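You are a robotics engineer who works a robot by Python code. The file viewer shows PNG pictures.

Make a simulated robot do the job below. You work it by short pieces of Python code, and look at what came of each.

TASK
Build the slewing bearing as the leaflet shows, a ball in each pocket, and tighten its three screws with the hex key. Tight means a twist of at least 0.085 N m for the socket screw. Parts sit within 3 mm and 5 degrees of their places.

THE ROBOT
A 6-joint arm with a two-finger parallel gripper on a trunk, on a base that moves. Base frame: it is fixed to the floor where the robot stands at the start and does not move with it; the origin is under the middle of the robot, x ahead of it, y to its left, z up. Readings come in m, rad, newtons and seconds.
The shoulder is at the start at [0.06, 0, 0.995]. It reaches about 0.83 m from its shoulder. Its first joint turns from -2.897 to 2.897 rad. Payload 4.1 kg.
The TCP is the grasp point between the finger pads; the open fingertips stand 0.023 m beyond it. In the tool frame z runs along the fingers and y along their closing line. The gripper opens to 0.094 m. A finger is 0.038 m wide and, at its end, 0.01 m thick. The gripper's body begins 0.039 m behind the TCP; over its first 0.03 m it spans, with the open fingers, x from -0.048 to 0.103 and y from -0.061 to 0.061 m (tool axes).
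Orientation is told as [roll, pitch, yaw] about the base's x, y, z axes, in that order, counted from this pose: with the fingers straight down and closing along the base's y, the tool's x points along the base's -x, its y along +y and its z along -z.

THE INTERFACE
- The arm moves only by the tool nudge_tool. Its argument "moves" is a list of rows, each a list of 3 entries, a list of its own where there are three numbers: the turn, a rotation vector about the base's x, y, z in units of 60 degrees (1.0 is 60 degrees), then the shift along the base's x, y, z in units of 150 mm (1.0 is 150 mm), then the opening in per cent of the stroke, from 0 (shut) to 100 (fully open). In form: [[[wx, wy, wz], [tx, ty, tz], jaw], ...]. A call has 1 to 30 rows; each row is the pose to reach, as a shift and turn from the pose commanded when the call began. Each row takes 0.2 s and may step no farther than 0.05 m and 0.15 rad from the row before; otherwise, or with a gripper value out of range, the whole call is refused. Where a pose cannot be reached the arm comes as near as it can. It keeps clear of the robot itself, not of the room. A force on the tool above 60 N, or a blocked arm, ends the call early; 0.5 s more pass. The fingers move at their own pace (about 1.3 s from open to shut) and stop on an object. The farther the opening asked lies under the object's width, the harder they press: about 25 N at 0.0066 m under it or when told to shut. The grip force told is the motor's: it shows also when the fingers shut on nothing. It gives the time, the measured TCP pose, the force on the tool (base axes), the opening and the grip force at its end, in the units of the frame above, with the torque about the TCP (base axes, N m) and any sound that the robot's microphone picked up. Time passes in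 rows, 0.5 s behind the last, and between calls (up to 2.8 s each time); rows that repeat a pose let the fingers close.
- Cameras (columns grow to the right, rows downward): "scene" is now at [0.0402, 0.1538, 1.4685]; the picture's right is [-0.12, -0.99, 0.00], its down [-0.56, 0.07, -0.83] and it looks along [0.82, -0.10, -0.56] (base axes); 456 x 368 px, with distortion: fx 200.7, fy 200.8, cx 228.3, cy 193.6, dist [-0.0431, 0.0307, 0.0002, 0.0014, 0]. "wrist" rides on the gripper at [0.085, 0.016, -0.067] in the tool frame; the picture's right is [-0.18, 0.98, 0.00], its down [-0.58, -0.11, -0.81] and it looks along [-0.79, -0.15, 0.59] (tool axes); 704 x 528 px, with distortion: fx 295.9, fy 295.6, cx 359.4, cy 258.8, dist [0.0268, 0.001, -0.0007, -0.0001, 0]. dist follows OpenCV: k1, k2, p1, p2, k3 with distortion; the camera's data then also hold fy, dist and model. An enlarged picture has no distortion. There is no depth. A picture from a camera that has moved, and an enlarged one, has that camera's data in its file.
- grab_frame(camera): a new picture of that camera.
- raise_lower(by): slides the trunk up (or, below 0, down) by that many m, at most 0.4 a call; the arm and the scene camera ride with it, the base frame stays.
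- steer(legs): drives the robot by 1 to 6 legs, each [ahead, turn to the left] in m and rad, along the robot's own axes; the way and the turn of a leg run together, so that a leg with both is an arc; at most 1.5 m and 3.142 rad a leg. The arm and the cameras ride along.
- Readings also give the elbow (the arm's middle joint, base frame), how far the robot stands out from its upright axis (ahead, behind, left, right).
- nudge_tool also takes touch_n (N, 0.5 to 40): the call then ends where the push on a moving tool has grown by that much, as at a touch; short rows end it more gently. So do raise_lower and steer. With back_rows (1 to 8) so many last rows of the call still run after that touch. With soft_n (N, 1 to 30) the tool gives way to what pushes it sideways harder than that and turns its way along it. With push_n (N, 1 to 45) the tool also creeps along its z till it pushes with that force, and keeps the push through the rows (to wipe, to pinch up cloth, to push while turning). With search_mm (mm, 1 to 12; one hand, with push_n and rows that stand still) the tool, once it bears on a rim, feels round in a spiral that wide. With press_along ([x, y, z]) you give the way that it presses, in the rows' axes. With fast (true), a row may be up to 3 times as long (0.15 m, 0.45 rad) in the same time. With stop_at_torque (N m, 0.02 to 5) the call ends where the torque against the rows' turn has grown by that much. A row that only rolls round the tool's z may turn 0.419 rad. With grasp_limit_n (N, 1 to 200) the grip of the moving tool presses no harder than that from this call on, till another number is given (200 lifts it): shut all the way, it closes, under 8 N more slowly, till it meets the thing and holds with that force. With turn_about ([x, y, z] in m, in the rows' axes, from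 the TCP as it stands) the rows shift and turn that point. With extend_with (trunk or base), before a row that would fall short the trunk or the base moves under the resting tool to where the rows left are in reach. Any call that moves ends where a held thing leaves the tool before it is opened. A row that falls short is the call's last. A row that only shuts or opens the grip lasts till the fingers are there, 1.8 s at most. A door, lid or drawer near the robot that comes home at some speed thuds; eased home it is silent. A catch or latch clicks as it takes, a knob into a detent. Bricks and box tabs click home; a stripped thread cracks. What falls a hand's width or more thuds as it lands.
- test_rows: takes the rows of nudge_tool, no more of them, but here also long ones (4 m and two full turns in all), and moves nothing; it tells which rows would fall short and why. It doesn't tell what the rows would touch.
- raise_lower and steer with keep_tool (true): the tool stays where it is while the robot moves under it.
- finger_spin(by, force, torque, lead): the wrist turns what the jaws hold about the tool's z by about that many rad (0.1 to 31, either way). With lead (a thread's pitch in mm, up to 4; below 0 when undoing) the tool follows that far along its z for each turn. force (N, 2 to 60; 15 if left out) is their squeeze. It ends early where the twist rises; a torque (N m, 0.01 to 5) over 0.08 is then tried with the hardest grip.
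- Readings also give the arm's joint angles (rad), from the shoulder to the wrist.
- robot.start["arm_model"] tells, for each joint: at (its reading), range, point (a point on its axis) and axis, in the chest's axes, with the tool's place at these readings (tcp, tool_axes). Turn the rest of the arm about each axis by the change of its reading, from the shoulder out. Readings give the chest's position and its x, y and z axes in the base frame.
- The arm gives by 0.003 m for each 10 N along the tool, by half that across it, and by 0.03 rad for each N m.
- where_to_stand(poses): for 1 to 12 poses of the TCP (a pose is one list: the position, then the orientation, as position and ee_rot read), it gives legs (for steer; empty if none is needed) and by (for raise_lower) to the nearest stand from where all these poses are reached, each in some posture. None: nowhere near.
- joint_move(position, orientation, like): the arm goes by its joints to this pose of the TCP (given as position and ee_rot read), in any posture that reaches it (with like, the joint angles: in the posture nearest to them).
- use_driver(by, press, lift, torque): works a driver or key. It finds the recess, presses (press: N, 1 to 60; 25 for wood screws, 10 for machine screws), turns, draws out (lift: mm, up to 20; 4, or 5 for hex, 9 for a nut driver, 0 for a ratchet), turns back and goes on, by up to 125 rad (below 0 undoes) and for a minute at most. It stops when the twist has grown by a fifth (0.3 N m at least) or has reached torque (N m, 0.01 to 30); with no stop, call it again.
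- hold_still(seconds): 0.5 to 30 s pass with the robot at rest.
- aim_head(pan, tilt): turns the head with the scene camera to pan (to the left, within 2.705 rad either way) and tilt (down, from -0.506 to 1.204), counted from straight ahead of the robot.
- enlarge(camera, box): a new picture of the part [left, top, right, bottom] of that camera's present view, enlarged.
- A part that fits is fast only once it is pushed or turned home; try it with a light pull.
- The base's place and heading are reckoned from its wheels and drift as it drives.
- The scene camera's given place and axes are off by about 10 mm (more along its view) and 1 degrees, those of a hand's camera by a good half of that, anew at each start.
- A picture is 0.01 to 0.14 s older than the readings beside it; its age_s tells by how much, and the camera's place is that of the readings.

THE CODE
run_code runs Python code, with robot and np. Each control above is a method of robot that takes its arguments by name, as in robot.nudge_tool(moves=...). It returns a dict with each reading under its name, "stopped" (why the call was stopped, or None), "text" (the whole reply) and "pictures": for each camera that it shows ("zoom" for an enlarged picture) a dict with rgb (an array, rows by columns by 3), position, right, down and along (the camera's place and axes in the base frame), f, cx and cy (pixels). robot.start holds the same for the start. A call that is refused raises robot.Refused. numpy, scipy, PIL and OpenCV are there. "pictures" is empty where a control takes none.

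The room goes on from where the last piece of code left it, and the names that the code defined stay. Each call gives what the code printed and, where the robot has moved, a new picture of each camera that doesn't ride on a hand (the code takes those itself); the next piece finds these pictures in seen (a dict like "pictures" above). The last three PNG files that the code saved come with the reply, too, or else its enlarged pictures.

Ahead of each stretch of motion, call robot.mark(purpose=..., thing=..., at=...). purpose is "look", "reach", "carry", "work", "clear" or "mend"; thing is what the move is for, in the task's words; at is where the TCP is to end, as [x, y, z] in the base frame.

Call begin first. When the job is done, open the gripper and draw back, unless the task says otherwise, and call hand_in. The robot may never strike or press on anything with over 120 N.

Request:
begin()

```text
The code runs in /workdir/runs/start0.
time_s: 0.0
position: [0.3193, -0.2664, 1.1545]
ee_rot: [-0.001, -0.001, 0.0]
wrist_force: [0.0, 0.6, 0.0]
ft_torque: [-0.02, -0.01, -0.01]
opening: 0.0941
gripper_force: 0.0
joint angles: [0.799, -0.007, 0.0, 1.616, 0.0, 1.532, -0.799]
elbow: [0.0836, -0.0239, 1.3066]
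trunk travel left (down, up): [-0.425, 0.165]
robot x, y, heading: [0.0031, -0.0033, -0.002]
stands out: [0.372, 0.255, 0.276, 0.328]
chest position: [-0.0002, -0.0009, 0.9941]
chest axes: [[1.0, 0.0, 0.0], [0.0, 1.0, 0.0], [0.0, 0.0, 1.0]]
head pan, tilt: [-0.126, 0.593]
at 0 s; pictures: scene
```

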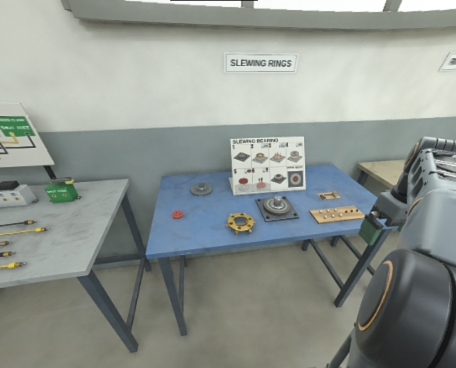

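```python
from PIL import Image
print(robot.start.keys())
print(robot.start['arm_model'])
print({k:v for k,v in robot.start['pictures']['scene'].items() if k!='rgb'})
r=robot.enlarge(camera='scene',box=[222,130,312,200]); Image.fromarray(r['pictures']['zoom']['rgb']).save('a.png'); print(r['text']); print(r['pictures']['zoom']['rgb'].shape)
r=robot.enlarge(camera='scene',box=[160,170,270,250]); Image.fromarray(r['pictures']['zoom']['rgb']).save('b.png')
r=robot.enlarge(camera='scene',box=[255,165,375,245]); Image.fromarray(r['pictures']['zoom']['rgb']).save('c.png')
```

```text
dict_keys(['stopped', 'text', 'time_s', 'position', 'ee_rot', 'wrist_force', 'ft_torque', 'opening', 'gripper_force', 'joint angles', 'elbow', 'trunk travel left (down, up)', 'robot x, y, heading', 'stands out', 'chest position', 'chest axes', 'head pan, tilt', 'pictures', 'arm_model'])
{'at': [0.80006, -0.00716, 0.0, 1.61565, 0.0, 1.5331, -0.80006], 'range': [[-2.86234, 2.86234], [-1.46608, 2.05949], [0.0, 0.0], [0.03491, 2.56563], [-2.86234, 2.86234], [-2.00713, 2.00713], [-3.00197, 3.00197]], 'point': [[0.06, 0.0, -0.1608], [0.06, 0.0, 0.0001], [0.0596, 0.0005, 0.0937], [0.0837, -0.0244, 0.3125], [0.1597, -0.1027, 0.3446], [0.3192, -0.2668, 0.336], [0.3192, -0.2668, 0.266]], 'axis': [[0.0, 0.0, -1.0], [0.7174, 0.6967, 0.0], [0.0, 0.0, 0.0], [0.7174, 0.6967, 0.0], [0.6962, -0.7168, -0.0378], [0.7174, 0.6967, -0.0001], [0.0, 0.0, -1.0]], 'slides': [False, False, False, False, False, False, False], 'tcp': [0.3192, -0.2668, 0.159], 'tool_axes': [[-1.0, -0.0001, 0.0], [-0.0001, 1.0, 0.0], [0.0, 0.0, -1.0]]}
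{'position': array([0.0402, 0.1538, 1.4685]), 'right': array([-0.1247, -0.9922,  0.    ]), 'down': array([-0.5553,  0.0698, -0.8287]), 'along': array([ 0.8223, -0.1034, -0.5597]), 'f': 200.7, 'cx': 228.3, 'cy': 193.6, 'fy': 200.8, 'dist': array([-0.0431,  0.0307,  0.0002,  0.0014,  0.    ]), 'model': 'radial', 'age_s': 0.046}
5.03 times; it has an f, cx and cy of its own
(373, 456, 3)
at 0 s; pictures: a.png, b.png, c.png
```

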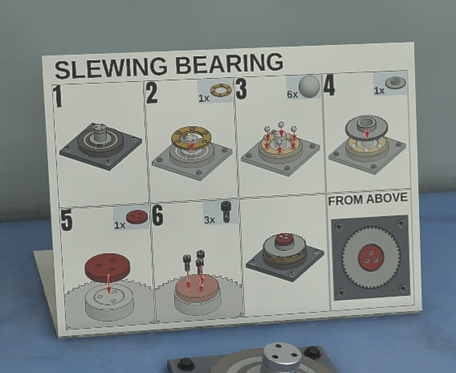

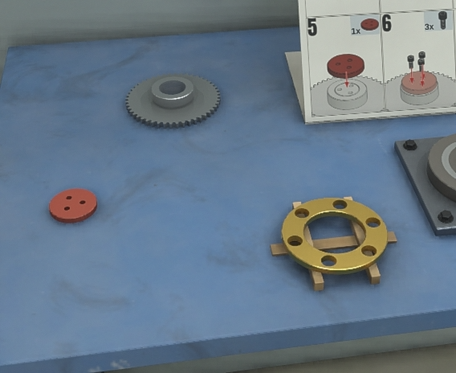

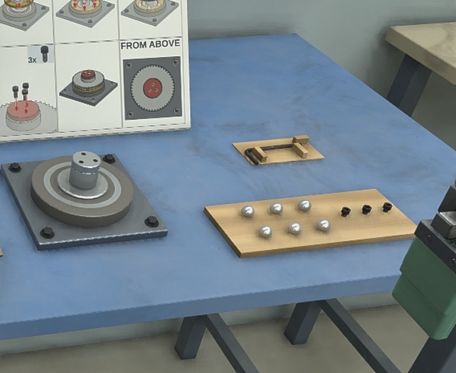

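```python
def zoom(cam,box,name=None,scale=2):
    r=robot.enlarge(camera=cam,box=list(box)); p=r['pictures']['zoom']
    if name:
        im=Image.fromarray(p['rgb']); im=im.resize((im.width*scale,im.height*scale),Image.LANCZOS); im.save(name)
    return p
p=zoom('scene',[230,142,272,172],'a.png')
p=zoom('scene',[266,142,308,172],'b.png')
p=zoom('scene',[230,166,308,198],'c.png')
```

```text
at 0 s; pictures: a.png, b.png, c.png
```

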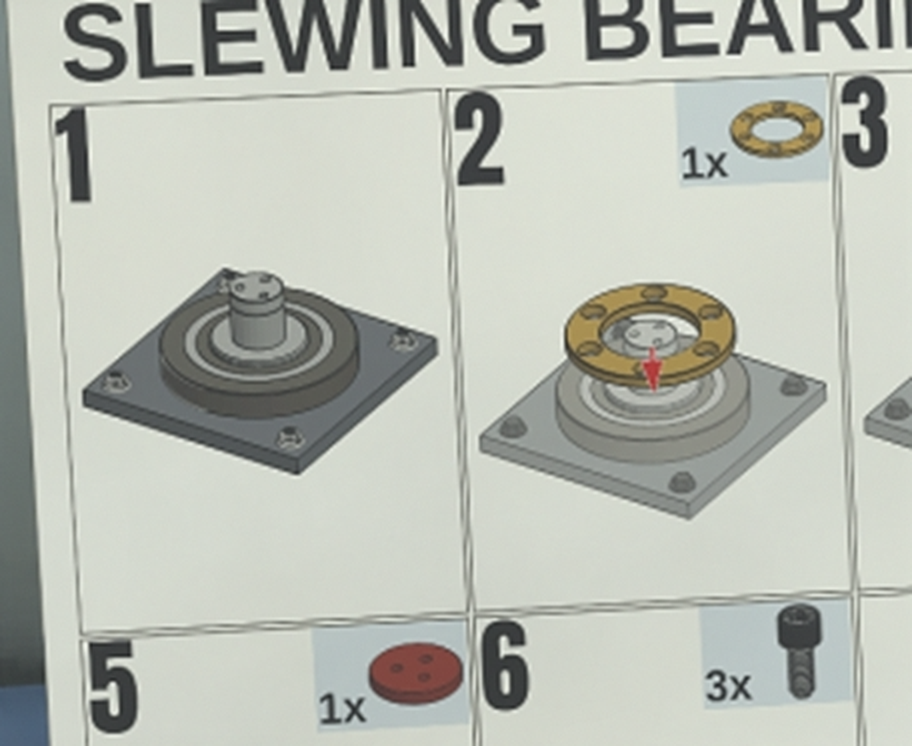

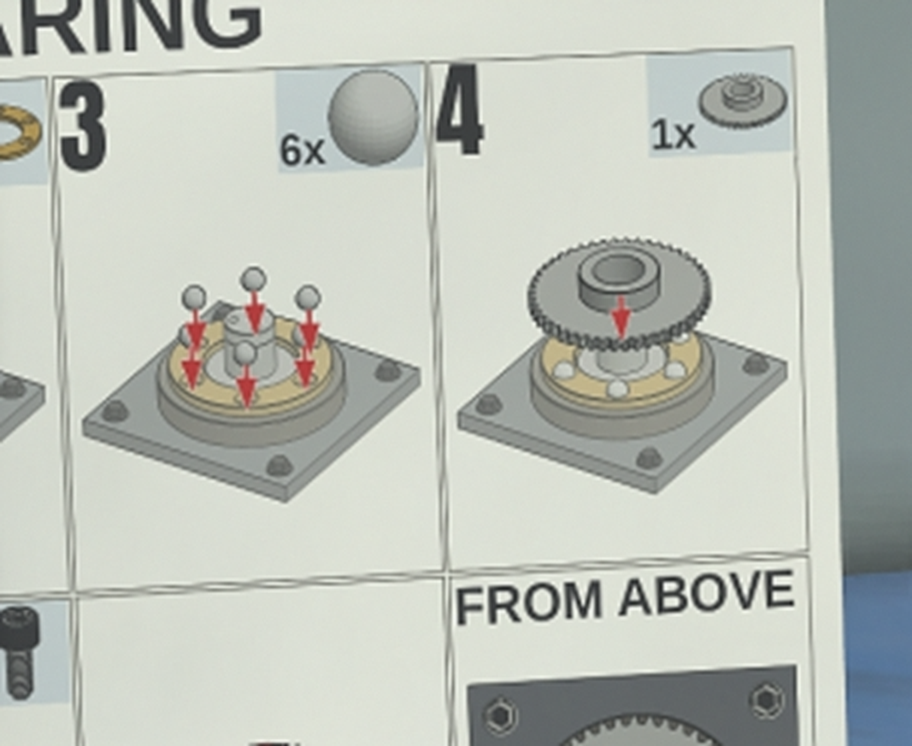

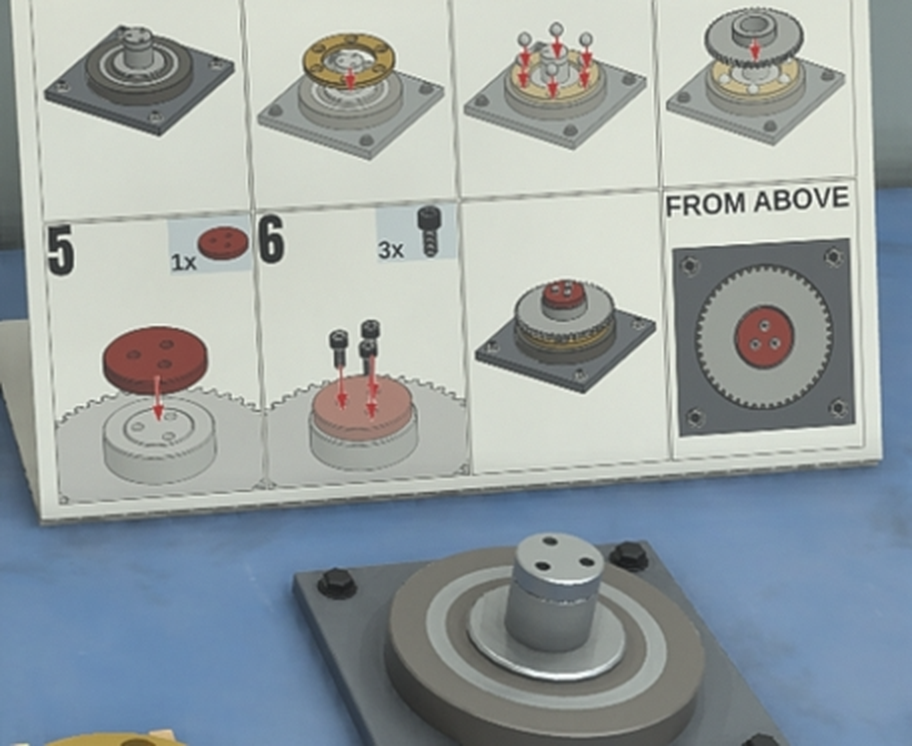

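```python
p=zoom('scene',[306,183,350,208],'a.png')
p=zoom('scene',[305,200,370,230],'b.png')
p=zoom('scene',[220,205,262,240],'c.png')
```

```text
at 0 s; pictures: a.png, b.png, c.png
```

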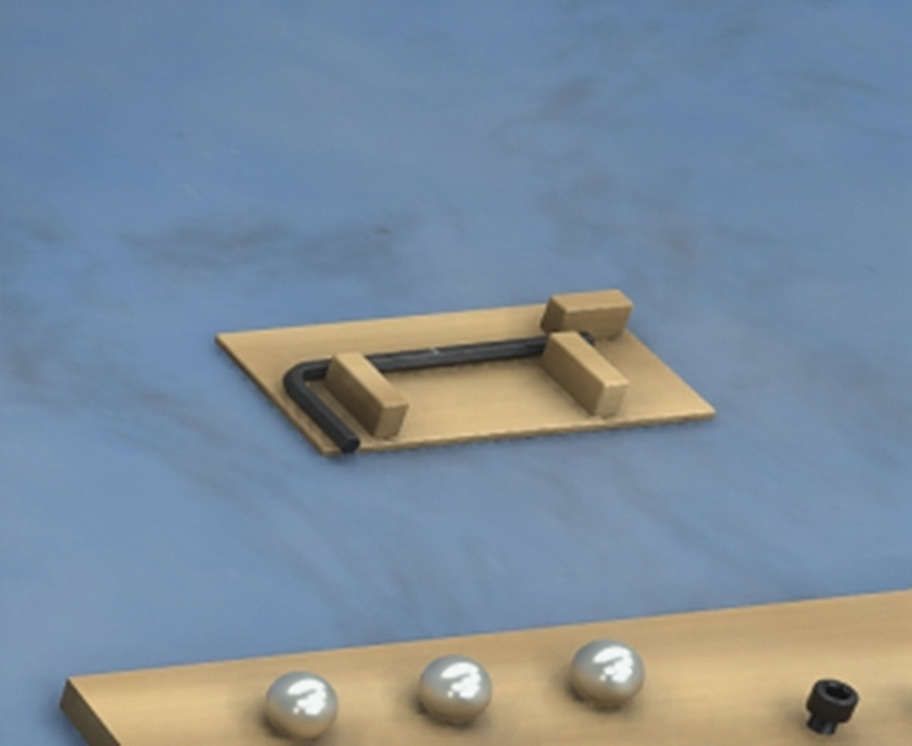

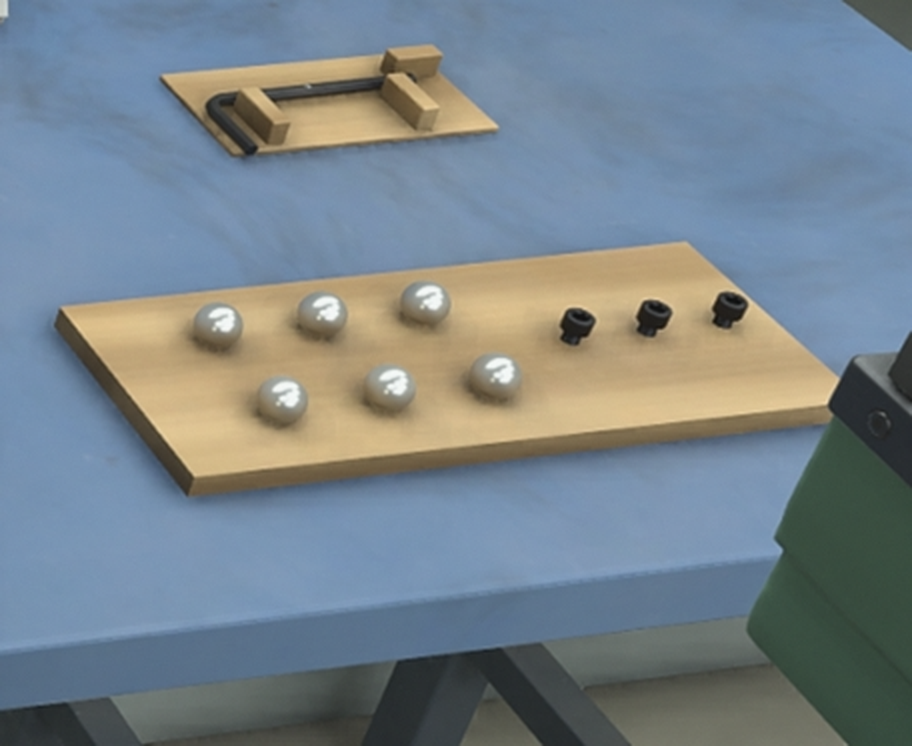

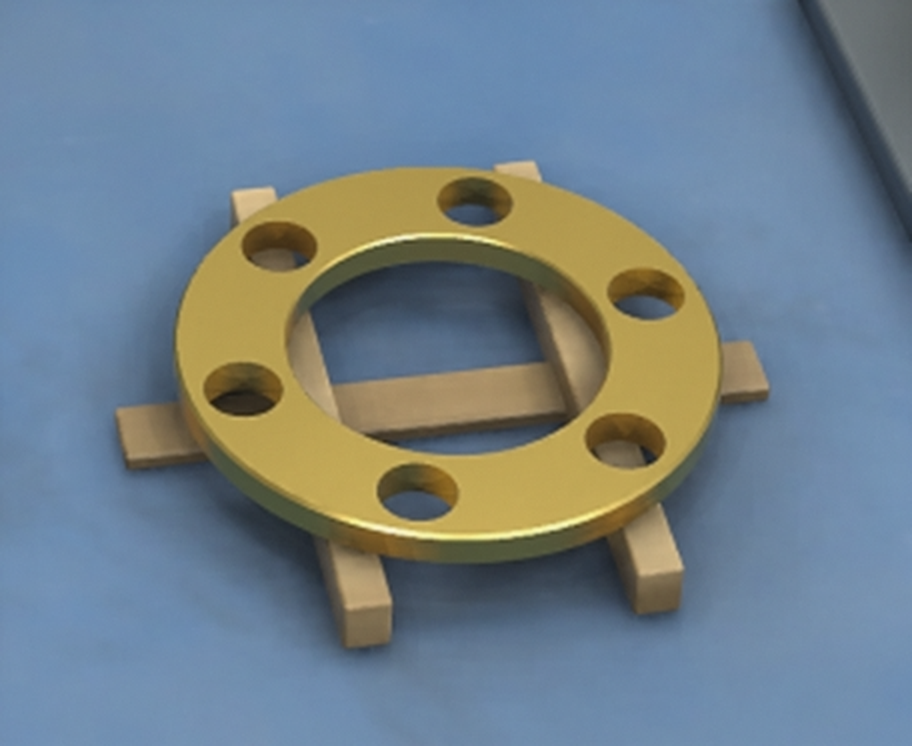

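```python
import cv2
def ray(p,u,v):
    if 'dist' in p and p.get('dist') is not None:
        K=np.array([[p['f'],0,p['cx']],[0,p.get('fy',p['f']),p['cy']],[0,0,1.]])
        x,y=cv2.undistortPoints(np.array([[[u,v]]],float),K,np.array(p['dist'],float))[0,0]
    else:
        x=(u-p['cx'])/p['f']; y=(v-p['cy'])/p.get('fy',p['f'])
    d=np.array(p['along'])+x*np.array(p['right'])+y*np.array(p['down'])
    return np.array(p['position']),d/np.linalg.norm(d)
def onz(p,u,v,z):
    o,d=ray(p,u,v); return o+d*(z-o[2])/d[2]
S0=robot.start['pictures']['scene']
print('foot L',onz(S0,184,335,0),'foot R',onz(S0,337,305,0))
for z in (0.7,0.75,0.8,0.85):
    print(z)
    for n,(u,v) in dict(FL=(146,255),BL=(162,177),BR=(331,163),cage=(240,223),base=(277,207),cap=(178,215),gear=(201,189),key=(329,196),balls=(330,214),scr=(352,211),front2=(360,228)).items():
        print('  ',n,onz(S0,u,v,z).round(3))
im=Image.fromarray(S0['rgb']).resize((456*3,368*3),Image.LANCZOS); im.save('a.png')
print({k:v for k,v in p.items() if k!='rgb'})
r=robot.grab_frame(camera='wrist'); W0=r['pictures']['wrist']; Image.fromarray(W0['rgb']).save('b.png');print({k:v for k,v in W0.items() if k!='rgb'})
```

```text
foot L [0.6182725  0.36998589 0.        ] foot R [ 0.67296985 -0.7166438   0.        ]
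0.7
   FL [0.702 0.464 0.7  ]
   BL [1.465 0.499 0.7  ]
   BR [ 1.54  -0.959  0.7  ]
   cage [ 0.868 -0.017  0.7  ]
   base [ 0.983 -0.271  0.7  ]
   cap [0.982 0.336 0.7  ]
   gear [1.251 0.197 0.7  ]
   key [ 1.056 -0.661  0.7  ]
   balls [ 0.877 -0.565  0.7  ]
   scr [ 0.886 -0.715  0.7  ]
   front2 [ 0.743 -0.665  0.7  ]
0.75
   FL [0.659 0.444 0.75 ]
   BL [1.372 0.477 0.75 ]
   BR [ 1.442 -0.886  0.75 ]
   cage [ 0.814 -0.006  0.75 ]
   base [ 0.922 -0.243  0.75 ]
   cap [0.92  0.324 0.75 ]
   gear [1.172 0.194 0.75 ]
   key [ 0.99  -0.608  0.75 ]
   balls [ 0.823 -0.518  0.75 ]
   scr [ 0.831 -0.658  0.75 ]
   front2 [ 0.698 -0.612  0.75 ]
0.8
   FL [0.616 0.424 0.8  ]
   BL [1.28  0.454 0.8  ]
   BR [ 1.344 -0.814  0.8  ]
   cage [0.76  0.006 0.8  ]
   base [ 0.861 -0.216  0.8  ]
   cap [0.859 0.312 0.8  ]
   gear [1.094 0.191 0.8  ]
   key [ 0.923 -0.555  0.8  ]
   balls [ 0.768 -0.471  0.8  ]
   scr [ 0.776 -0.602  0.8  ]
   front2 [ 0.652 -0.559  0.8  ]
0.85
   FL [0.573 0.404 0.85 ]
   BL [1.187 0.432 0.85 ]
   BR [ 1.247 -0.742  0.85 ]
   cage [0.706 0.017 0.85 ]
   base [ 0.799 -0.188  0.85 ]
   cap [0.798 0.3   0.85 ]
   gear [1.015 0.188 0.85 ]
   key [ 0.857 -0.502  0.85 ]
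   balls [ 0.714 -0.425  0.85 ]
   scr [ 0.721 -0.545  0.85 ]
   front2 [ 0.606 -0.505  0.85 ]
{'position': array([0.0402, 0.1538, 1.4685]), 'right': array([-0.1247, -0.9922,  0.    ]), 'down': array([-0.5553,  0.0698, -0.8287]), 'along': array([ 0.8223, -0.1034, -0.5597]), 'f': 2131.6, 'cx': 92.8, 'cy': -121.2, 'age_s': 0.046}
{'position': array([ 0.2343, -0.2507,  1.2208]), 'right': array([1.854e-01, 9.826e-01, 9.000e-04]), 'down': array([ 0.582 , -0.1106,  0.8056]), 'along': array([ 0.7917, -0.1488, -0.5925]), 'f': 295.9, 'cx': 359.4, 'cy': 258.8, 'fy': 295.6, 'dist': array([ 0.0268,  0.001 , -0.0007, -0.0001,  0.    ]), 'model': 'radial', 'age_s': 0.024}
at 0 s; pictures: a.png, b.png
```

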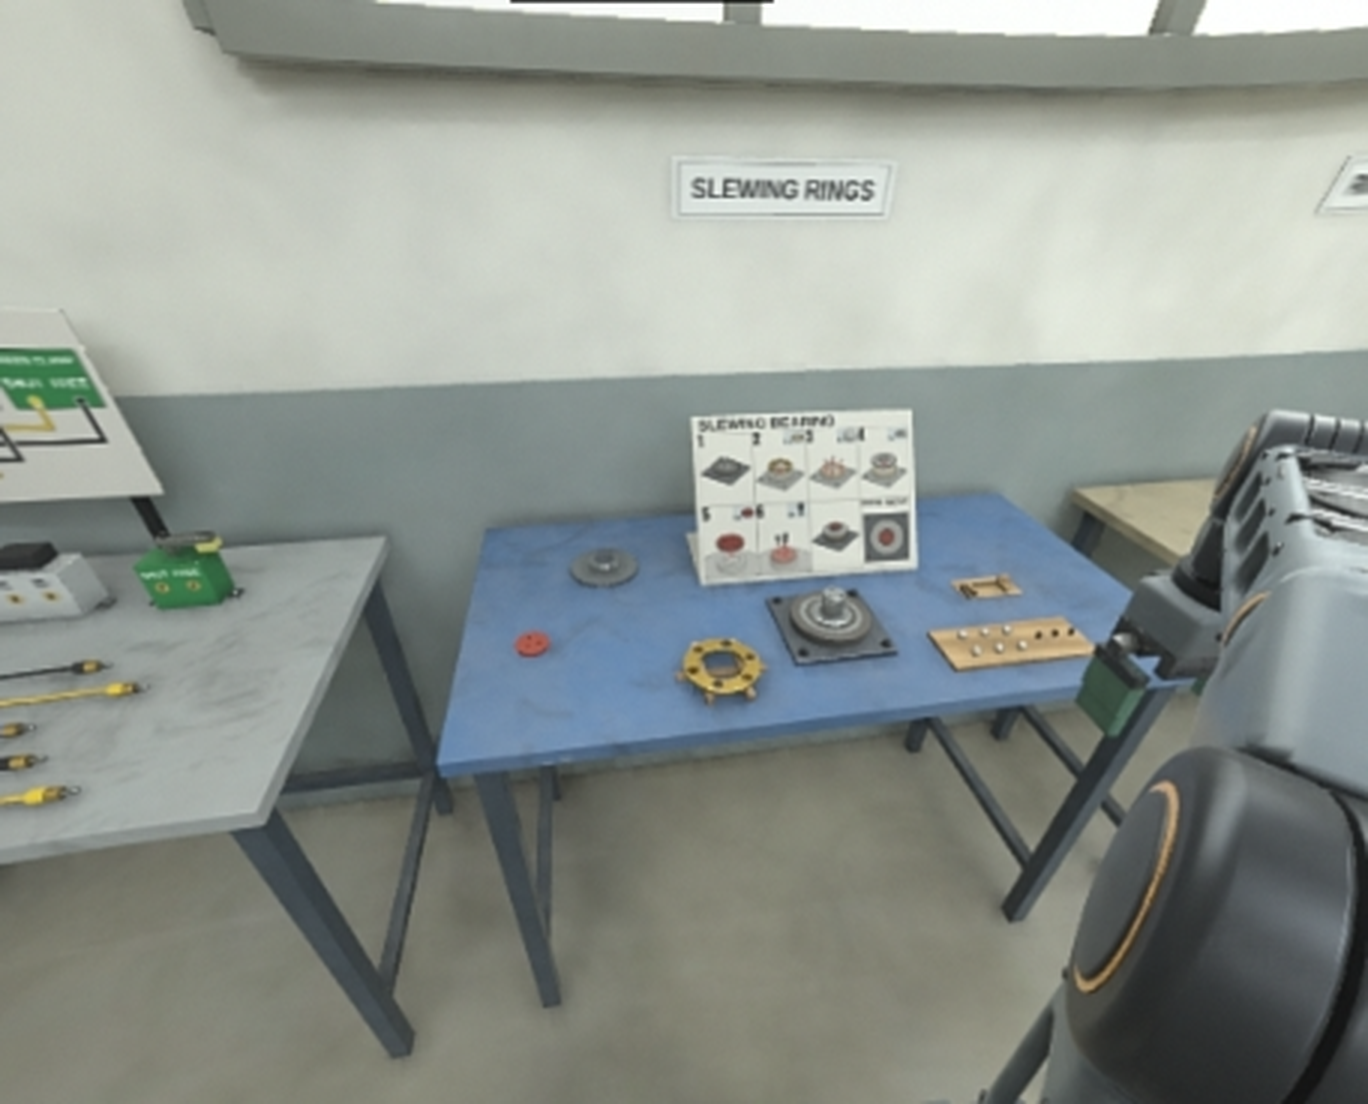

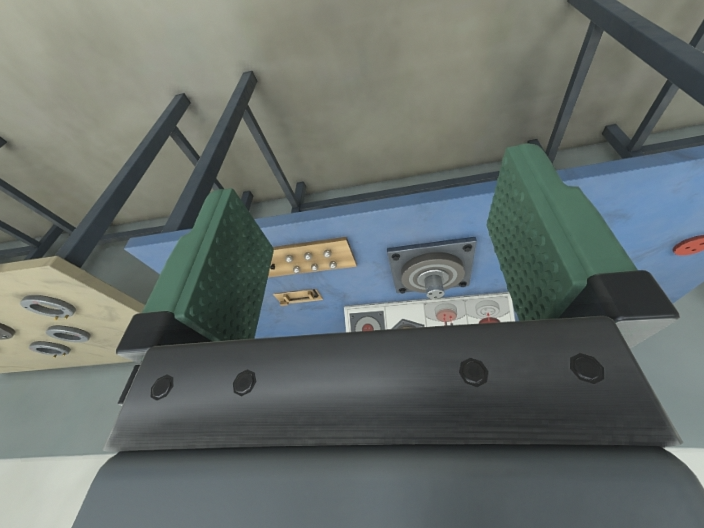

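```python
def tri(obs):
    A=np.zeros((3,3));b=np.zeros(3)
    for p,u,v in obs:
        o,d=ray(p,u,v); M=np.eye(3)-np.outer(d,d); A+=M;b+=M@o
    X=np.linalg.solve(A,b)
    res=[np.linalg.norm(np.cross(X-ray(p,u,v)[0],ray(p,u,v)[1])) for p,u,v in obs]
    return X,np.round(res,4)
def proj(p,X):
    d=np.array(X)-p['position']; x=d@p['right']/(d@p['along']); y=d@p['down']/(d@p['along'])
    if p.get('dist') is not None:
        k1,k2,p1,p2,k3=p['dist']; r2=x*x+y*y; s=1+k1*r2+k2*r2*r2+k3*r2**3
        x,y=x*s+2*p1*x*y+p2*(r2+2*x*x), y*s+p1*(r2+2*y*y)+2*p2*x*y
    return np.array([p['f']*x+p['cx'],p.get('fy',p['f'])*y+p['cy']])
Z1=zoom('wrist',[260,220,490,330],'a.png')
Z2=zoom('scene',[250,180,370,230],'b.png')
print(Z1['rgb'].shape,Z2['rgb'].shape)
```

```text
(525, 704, 3) (373, 456, 3)
at 0 s; pictures: a.png, b.png
```

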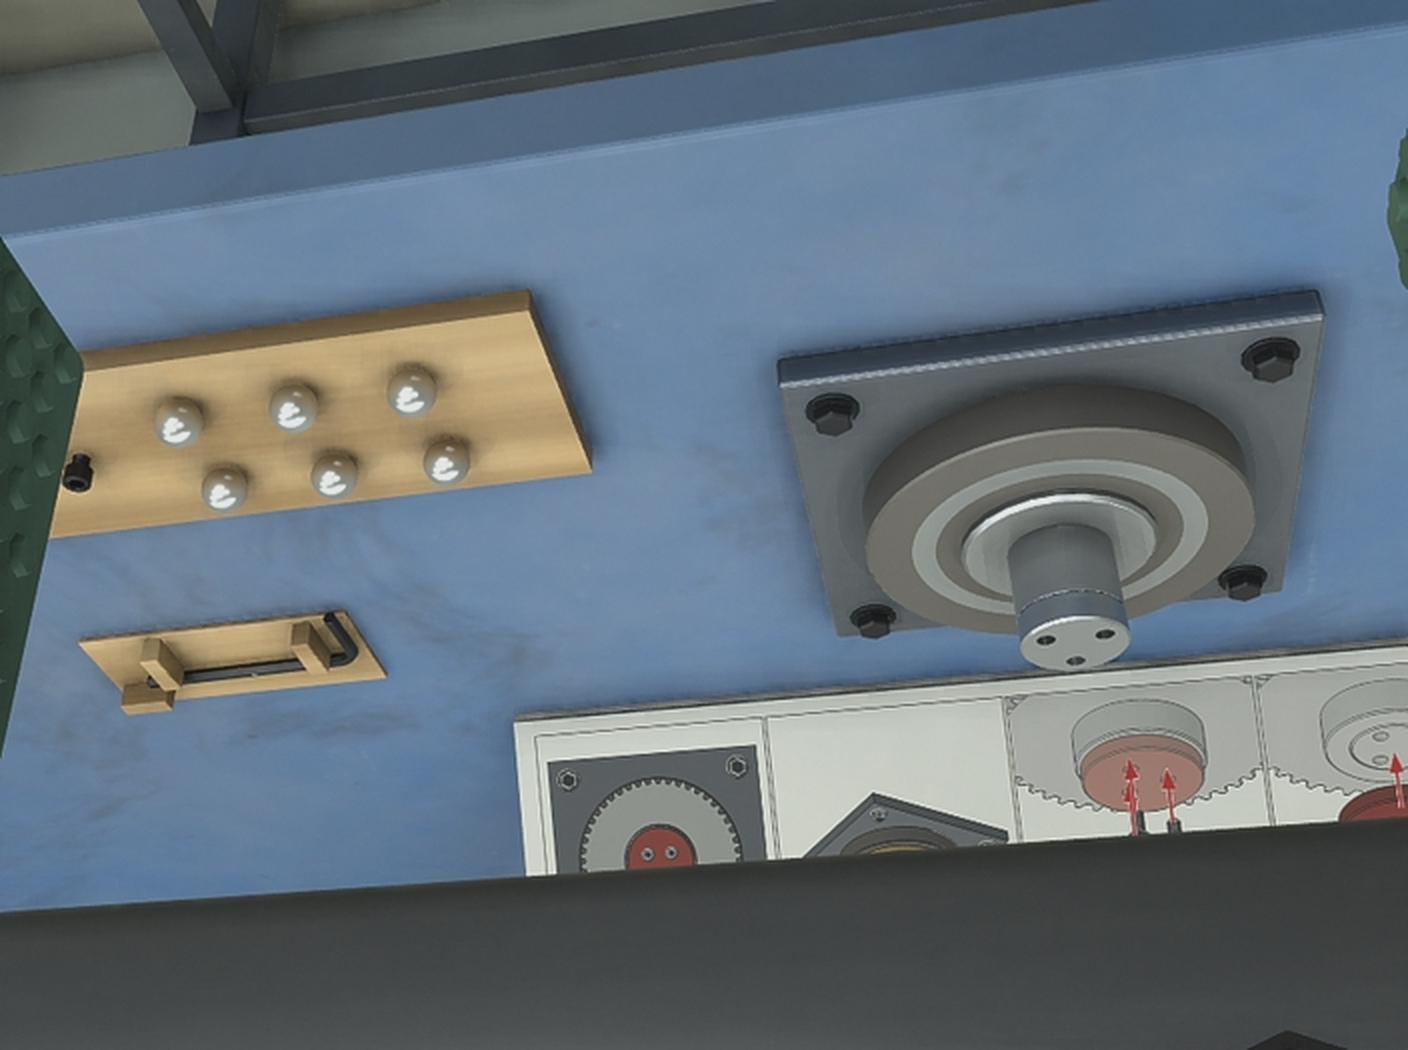

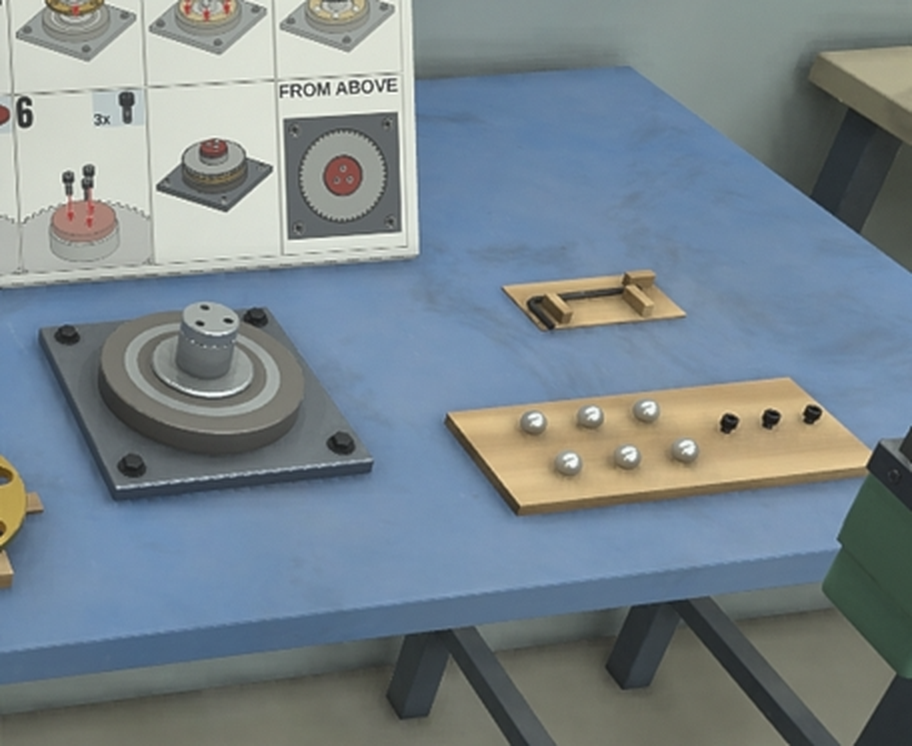

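```python
pairs=dict(post=((1075,640),(210,319)), plateFL=((1322,314),(114,487)), plateFR=((780,383),(372,461)), boardFL=((529,308),(519,505)), boardBL=((592,470),(447,414)),
 b1=((411,390),(568,463)), b3=((178,421),(685,450)), b4=((446,460),(533,422)), b6=((225,487),(647,411)), keyplBL=((386,677),(502,287)),keyplFR=((80,638),(686,316)), leafR=((514,718),(419,256)))
for n,(a,b) in pairs.items():
    X,res=tri([(Z1,a[0]/2,a[1]/2),(Z2,b[0]/2,b[1]/2)]); print(n,X.round(4),res)
```

```text
post [ 0.8141 -0.1919  0.8991] [0.004 0.004]
plateFL [ 0.723  -0.1066  0.84  ] [0.0021 0.0021]
plateFR [ 0.7386 -0.2843  0.83  ] [0.0029 0.0029]
boardFL [ 0.6954 -0.3649  0.8202] [0.0019 0.0019]
boardBL [ 0.7864 -0.3605  0.8237] [0.0035 0.0035]
b1 [ 0.7273 -0.415   0.8233] [0.0025 0.0025]
b3 [ 0.7418 -0.51    0.8129] [0.0031 0.0031]
b4 [ 0.7689 -0.4129  0.8249] [0.003 0.003]
b6 [ 0.7798 -0.5046  0.8173] [0.0037 0.0037]
keyplBL [ 0.9482 -0.4884  0.8109] [0.0054 0.0054]
keyplFR [ 0.9124 -0.626   0.7958] [0.0053 0.0053]
leafR [ 0.9888 -0.4371  0.8172] [0.0047 0.0047]
at 0 s; pictures: none, as the robot has not moved
```

```python
robot.mark(purpose='look',thing='table and parts of the slewing bearing',at=[0.3193,-0.2664,1.1545])
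r=robot.aim_head(pan=-0.3,tilt=1.05)
print(r['text'])
S1=robot.grab_frame(camera='scene')['pictures']['scene']
Image.fromarray(S1['rgb']).resize((456*3,368*3),Image.LANCZOS).save('a.png')
print({k:v for k,v in S1.items() if k!='rgb'})
```

```text
time_s: 1.3
position: [0.3193, -0.2664, 1.1545]
ee_rot: [-0.001, -0.001, 0.0]
wrist_force: [-0.1, -1.0, -0.2]
ft_torque: [-0.01, 0.02, 0.01]
opening: 0.0941
gripper_force: 0.0
joint angles: [0.799, -0.007, 0.0, 1.616, 0.0, 1.532, -0.799]
elbow: [0.0836, -0.0239, 1.3066]
trunk travel left (down, up): [-0.425, 0.165]
robot x, y, heading: [0.0031, -0.0033, -0.002]
stands out: [0.372, 0.255, 0.274, 0.328]
chest position: [-0.0002, -0.0009, 0.9941]
chest axes: [[1.0, 0.0, 0.0], [0.0, 1.0, 0.0], [0.0, 0.0, 1.0]]
head pan, tilt: [-0.302, 1.051]
{'position': array([0.0105, 0.1445, 1.4278]), 'right': array([-0.297 , -0.9549,  0.    ]), 'down': array([-0.8285,  0.2577, -0.4972]), 'along': array([ 0.4747, -0.1477, -0.8677]), 'f': 200.7, 'cx': 228.3, 'cy': 193.6, 'fy': 200.8, 'dist': array([-0.0431,  0.0307,  0.0002,  0.0014,  0.    ]), 'model': 'radial', 'age_s': 0.015}
at 1 s; pictures: scene, a.png
```

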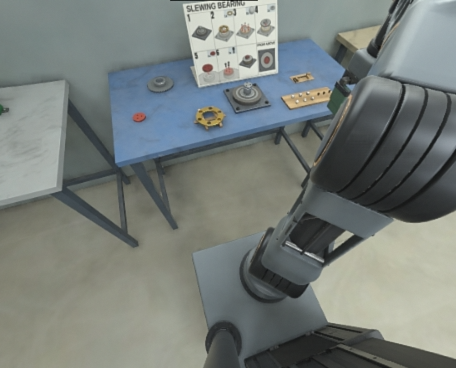

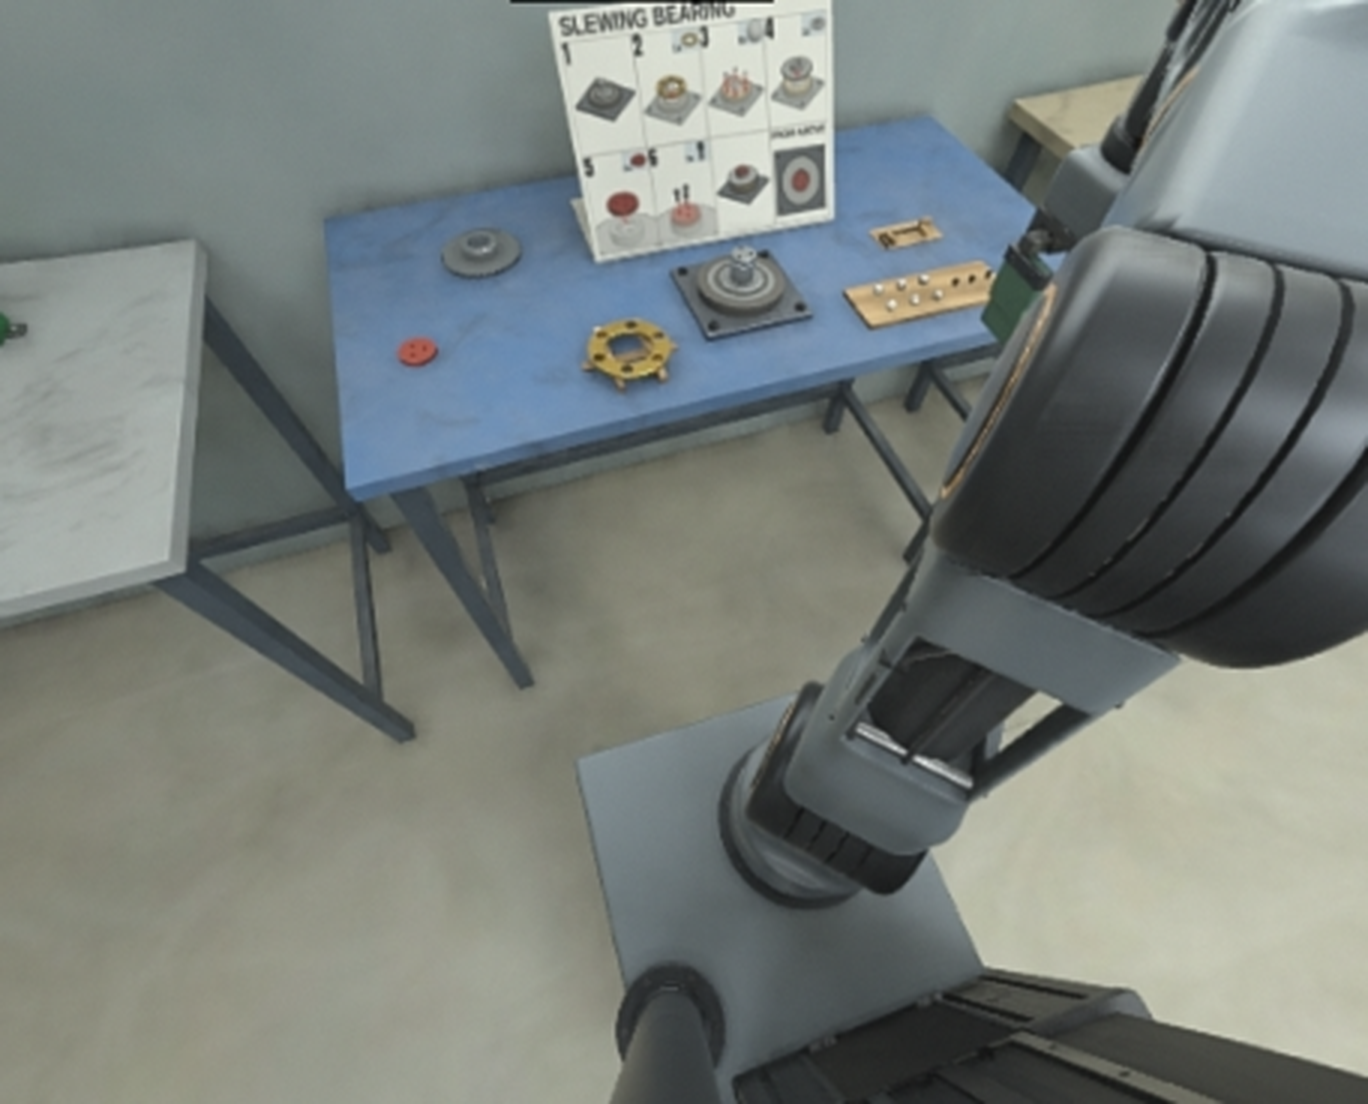

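```python
for z in (0.78,0.80,0.83,0.86):
    print(z,'corner',onz(S1,577/3,763/3,z).round(3),'edge',onz(S1,795/3,695/3,z).round(3),'right',onz(S1,982/3,968/3,z).round(3),'armbase',onz(S1,805/3,815/3,z).round(3), onz(S1,670/3,1020/3,z).round(3))
print('floor behind edge',onz(S1,700/3,724/3,0.0),onz(S1,700/3,724/3,0.3))
for n,(u,v) in dict(FL=(347,487),BL=(326,220),BR=(931,116),fr=(985,332),cap=(417,351),gear=(481,252),cage=(630,350),leafL=(597,261),leafR=(834,220)).items():
    print(n,onz(S1,u/3,v/3,0.82).round(3))
print('foot',onz(S1,527/3,686/3,0),onz(S1,910/3,558/3,0),onz(S1,832/3,432/3,0))
print(robot.where_to_stand(poses=[[0.82,-0.2,0.92,0,0,0],[0.74,0.01,0.85,0,0,0],[0.75,-0.58,0.85,0,0,0],[0.9,-0.53,0.85,0,0,0]])['text'])
print(robot.where_to_stand(poses=[[0.82,-0.2,0.92,0,0,0],[1.06,0.19,0.85,0,0,0],[0.835,0.307,0.85,0,0,0]])['text'])
print(robot.where_to_stand(poses=[[0.82,-0.2,0.92,0,0,0],[1.06,0.19,0.85,0,0,0],[0.835,0.307,0.85,0,0,0],[0.75,-0.58,0.85,0,0,0],[0.9,-0.53,0.85,0,0,0]])['text'])
```

```text
0.78 corner [0.186 0.21  0.78 ] edge [ 0.187 -0.04   0.78 ] right [-0.105 -0.104  0.78 ] armbase [ 0.066 -0.001  0.78 ] [-0.058  0.18   0.78 ]
0.8 corner [0.181 0.208 0.8  ] edge [ 0.182 -0.034  0.8  ] right [-0.102 -0.096  0.8  ] armbase [0.064 0.004 0.8  ] [-0.056  0.179  0.8  ]
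0.83 corner [0.173 0.205 0.83 ] edge [ 0.174 -0.026  0.83 ] right [-0.096 -0.085  0.83 ] armbase [0.062 0.01  0.83 ] [-0.053  0.177  0.83 ]
0.86 corner [0.165 0.202 0.86 ] edge [ 0.166 -0.017  0.86 ] right [-0.091 -0.073  0.86 ] armbase [0.059 0.017 0.86 ] [-0.049  0.176  0.86 ]
floor behind edge [ 0.4012552  -0.01510009  0.        ] [0.31915227 0.01843403 0.3       ]
FL [0.607 0.418 0.82 ]
BL [1.259 0.441 0.82 ]
BR [ 1.281 -0.801  0.82 ]
fr [ 0.629 -0.534  0.82 ]
cap [0.846 0.31  0.82 ]
gear [1.073 0.184 0.82 ]
cage [0.749 0.001 0.82 ]
leafL [ 0.985 -0.002  0.82 ]
leafR [ 0.98  -0.438  0.82 ]
foot [0.62001161 0.36764813 0.        ] [ 0.67453216 -0.72336056  0.        ] [ 1.17562949 -0.71051277  0.        ]
legs: [[0.0, -0.675], [0.4802, 0.0], [0.0, 0.675]]
by: 0.0
legs: [[0.0, 0.141], [0.5303, 0.0], [0.0, -0.141]]
by: -0.1
legs: [[0.0, -0.124], [0.6047, 0.0], [0.0, 0.386]]
by: -0.1
at 1 s; pictures: scene
```

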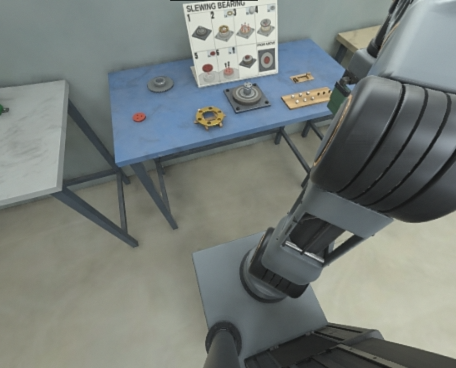

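```python
robot.mark(purpose='reach',thing='table with the slewing bearing parts',at=[0.65,-0.366,1.1545])
r=robot.steer(legs=[[0.175,-0.589],[0.175,0.60]])
print(r['text'])
S2=robot.grab_frame(camera='scene')['pictures']['scene']
W2=robot.grab_frame(camera='wrist')['pictures']['wrist']
Image.fromarray(S2['rgb']).resize((456*3,368*3),Image.LANCZOS).save('a.png')
Image.fromarray(W2['rgb']).resize((704*2,528*2),Image.LANCZOS).save('b.png')
```

```text
time_s: 5.0
position: [0.655, -0.3654, 1.1535]
ee_rot: [-0.001, 0.0, 0.009]
wrist_force: [-0.4, -0.2, 0.4]
ft_torque: [0.0, 0.02, 0.0]
opening: 0.0941
gripper_force: 0.1
joint angles: [0.798, -0.007, 0.0, 1.616, 0.0, 1.532, -0.799]
elbow: [0.414, -0.124, 1.306]
trunk travel left (down, up): [-0.425, 0.165]
robot x, y, heading: [0.3318, -0.0985, 0.011]
stands out: [0.372, 0.255, 0.274, 0.327]
chest position: [0.3321, -0.1012, 0.9948]
chest axes: [[1.0, 0.0086, -0.0001], [-0.0086, 1.0, 0.0], [0.0001, 0.0, 1.0]]
head pan, tilt: [-0.302, 1.051]
at 5 s; pictures: scene, a.png, b.png
```

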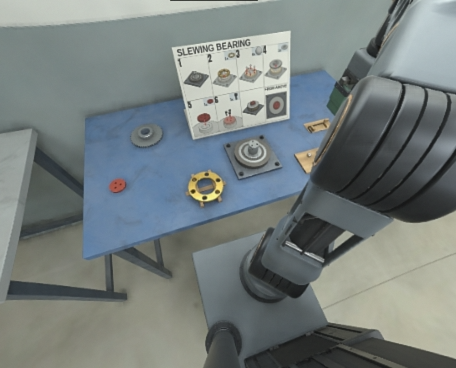

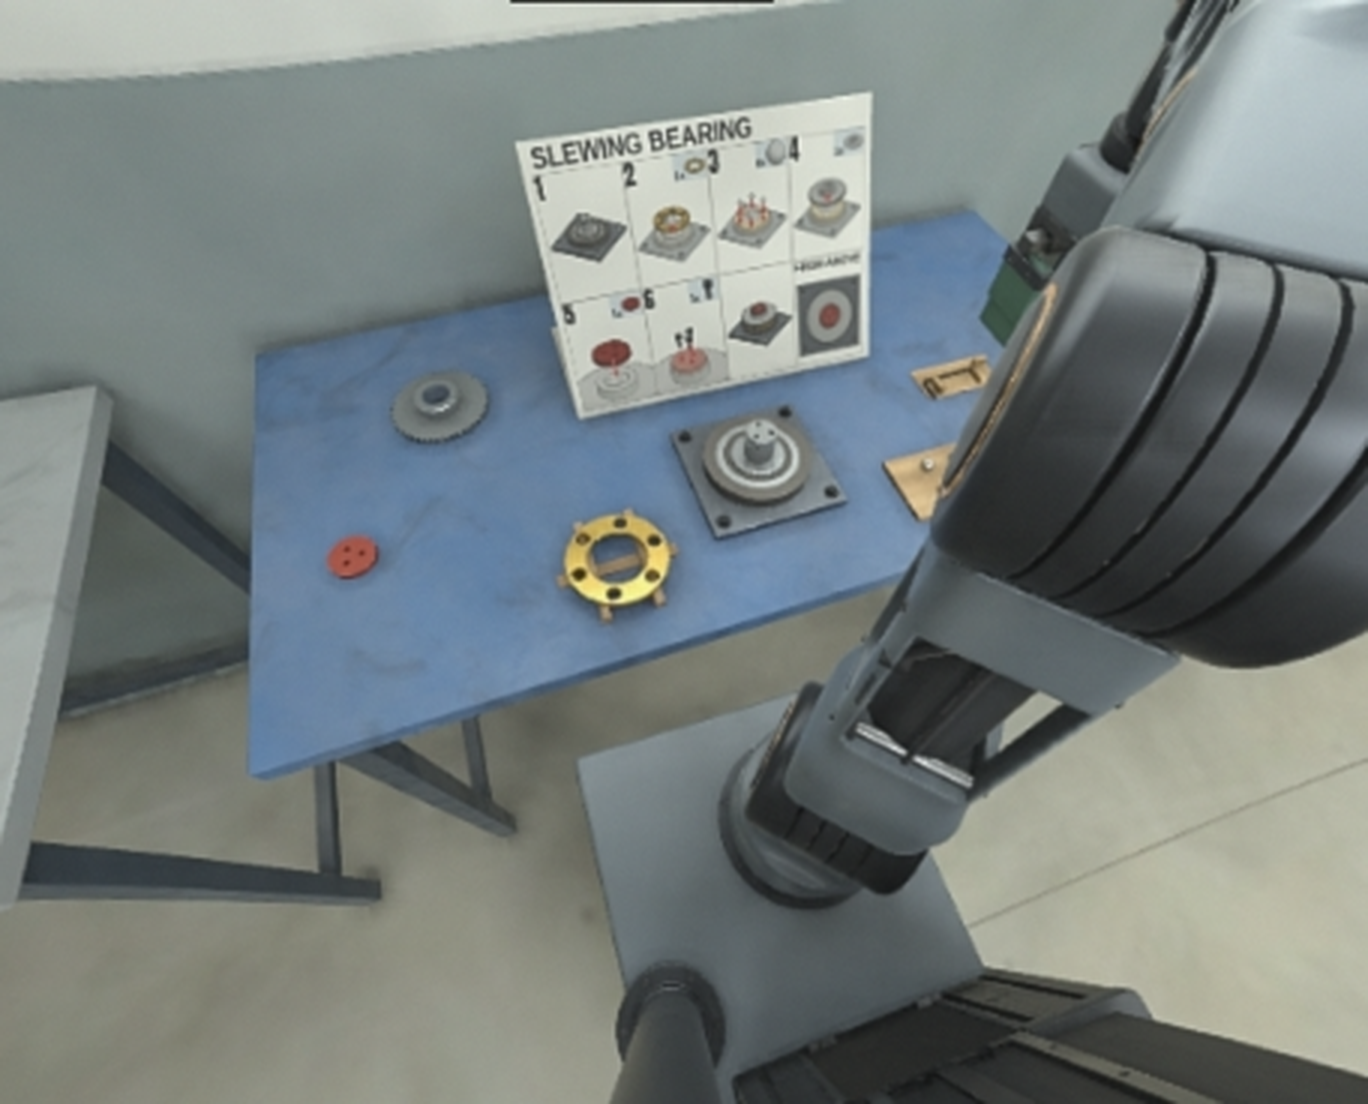

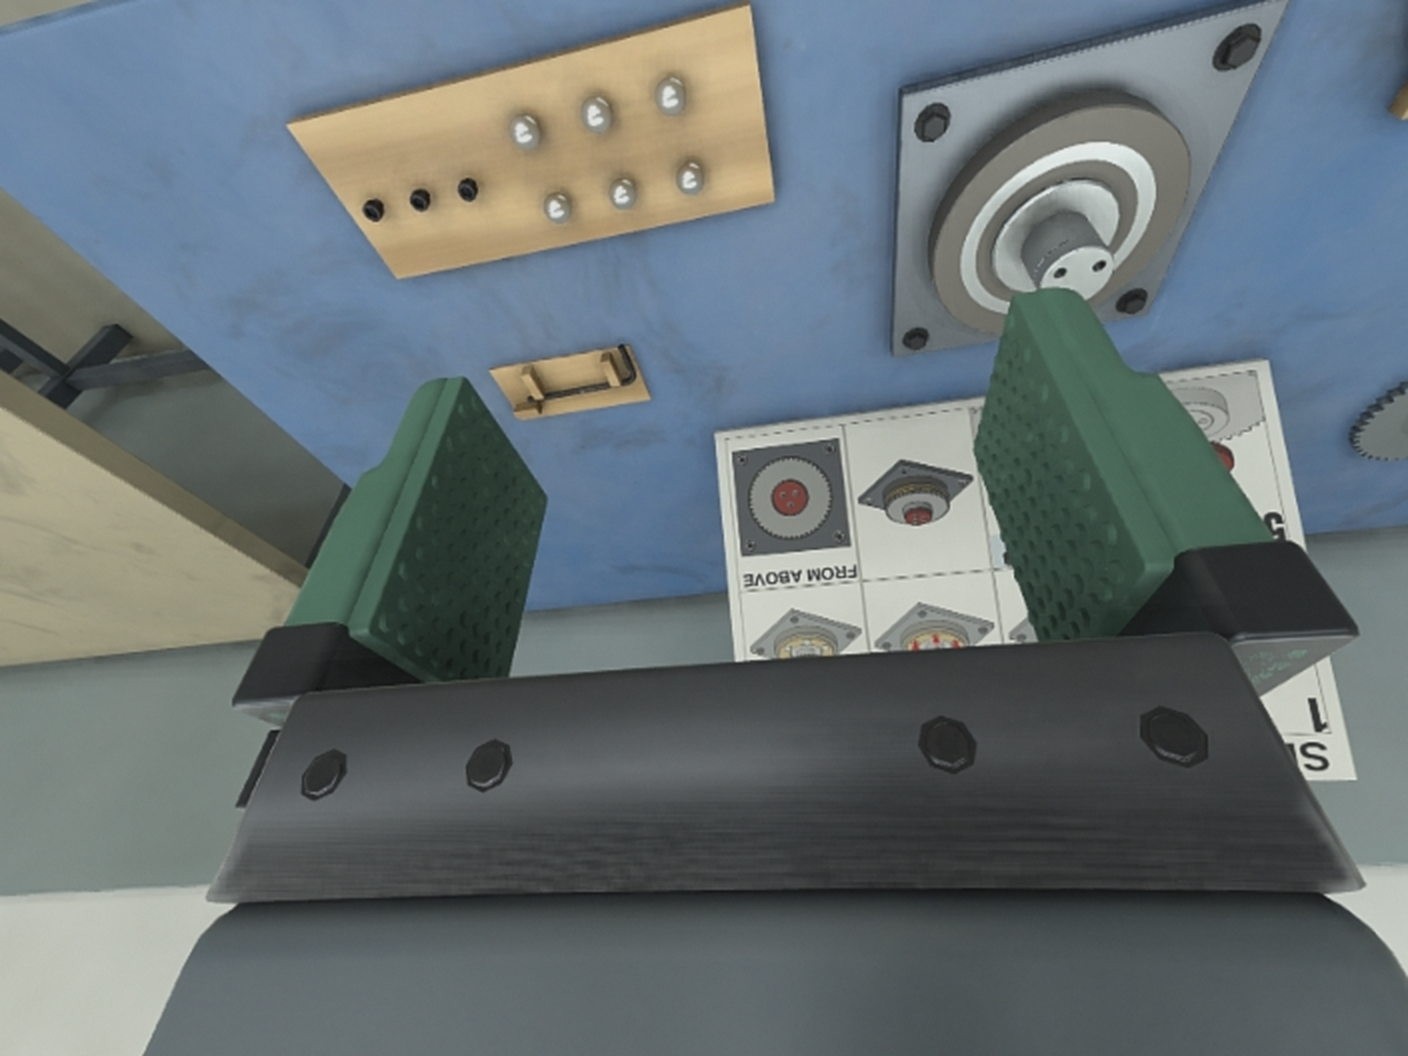

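```python
ZK=zoom('wrist',[235,160,335,225],'a.png')
ZK2=zoom('scene',[296,110,340,142],'b.png')
ZB=zoom('wrist',[440,0,650,185],'c.png')
for n,(a,b) in dict(leafR=((714,433),(870,357)),leafL=((1269,361),(580,419)),boardBL=((774,201),(883,461)),boardFL=((750,5),(920,520)),keyBL=((650,399),(911,373)),plateBR=((893,354),(792,404)),plateFR=((901,92),(846,497))).items():
    X,res=tri([(W2,a[0]/2,a[1]/2),(S2,b[0]/3,b[1]/3)]); print(n,X.round(4),res)
for n,(a,b) in dict(FL=((347,487),(250,771)),leafL=((597,261),(580,419)),leafR=((834,220),(870,357)),cap=((417,351),(352,555))).items():
    X,res=tri([(S1,a[0]/3,a[1]/3),(S2,b[0]/3,b[1]/3)]); print(n,X.round(4),res)
print('edge',onz(S2,250/3,771/3,0.81),onz(S2,905/3,565/3,0.81))
```

```text
leafR [ 0.9535 -0.4234  0.834 ] [0.0029 0.0029]
leafL [0.9373 0.0086 0.8501] [0.003 0.003]
boardBL [ 0.7591 -0.3481  0.8386] [0.0015 0.0015]
boardFL [ 0.6635 -0.3506  0.8374] [0.0011 0.0011]
keyBL [ 0.915  -0.4742  0.8225] [0.0015 0.0015]
plateBR [ 0.8822 -0.2699  0.8473] [0.0013 0.0013]
plateFR [ 0.7133 -0.2748  0.8456] [0.0032 0.0032]
FL [0.5803 0.4056 0.8471] [0.0001 0.0001]
leafL [0.9233 0.0084 0.859 ] [0.001 0.001]
leafR [ 0.9351 -0.4112  0.848 ] [0.0002 0.0002]
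cap [0.7961 0.3001 0.8568] [0.0005 0.0005]
edge [0.59543229 0.42860052 0.81      ] [ 0.62503391 -0.31950289  0.81      ]
at 5 s; pictures: a.png, b.png, c.png
```

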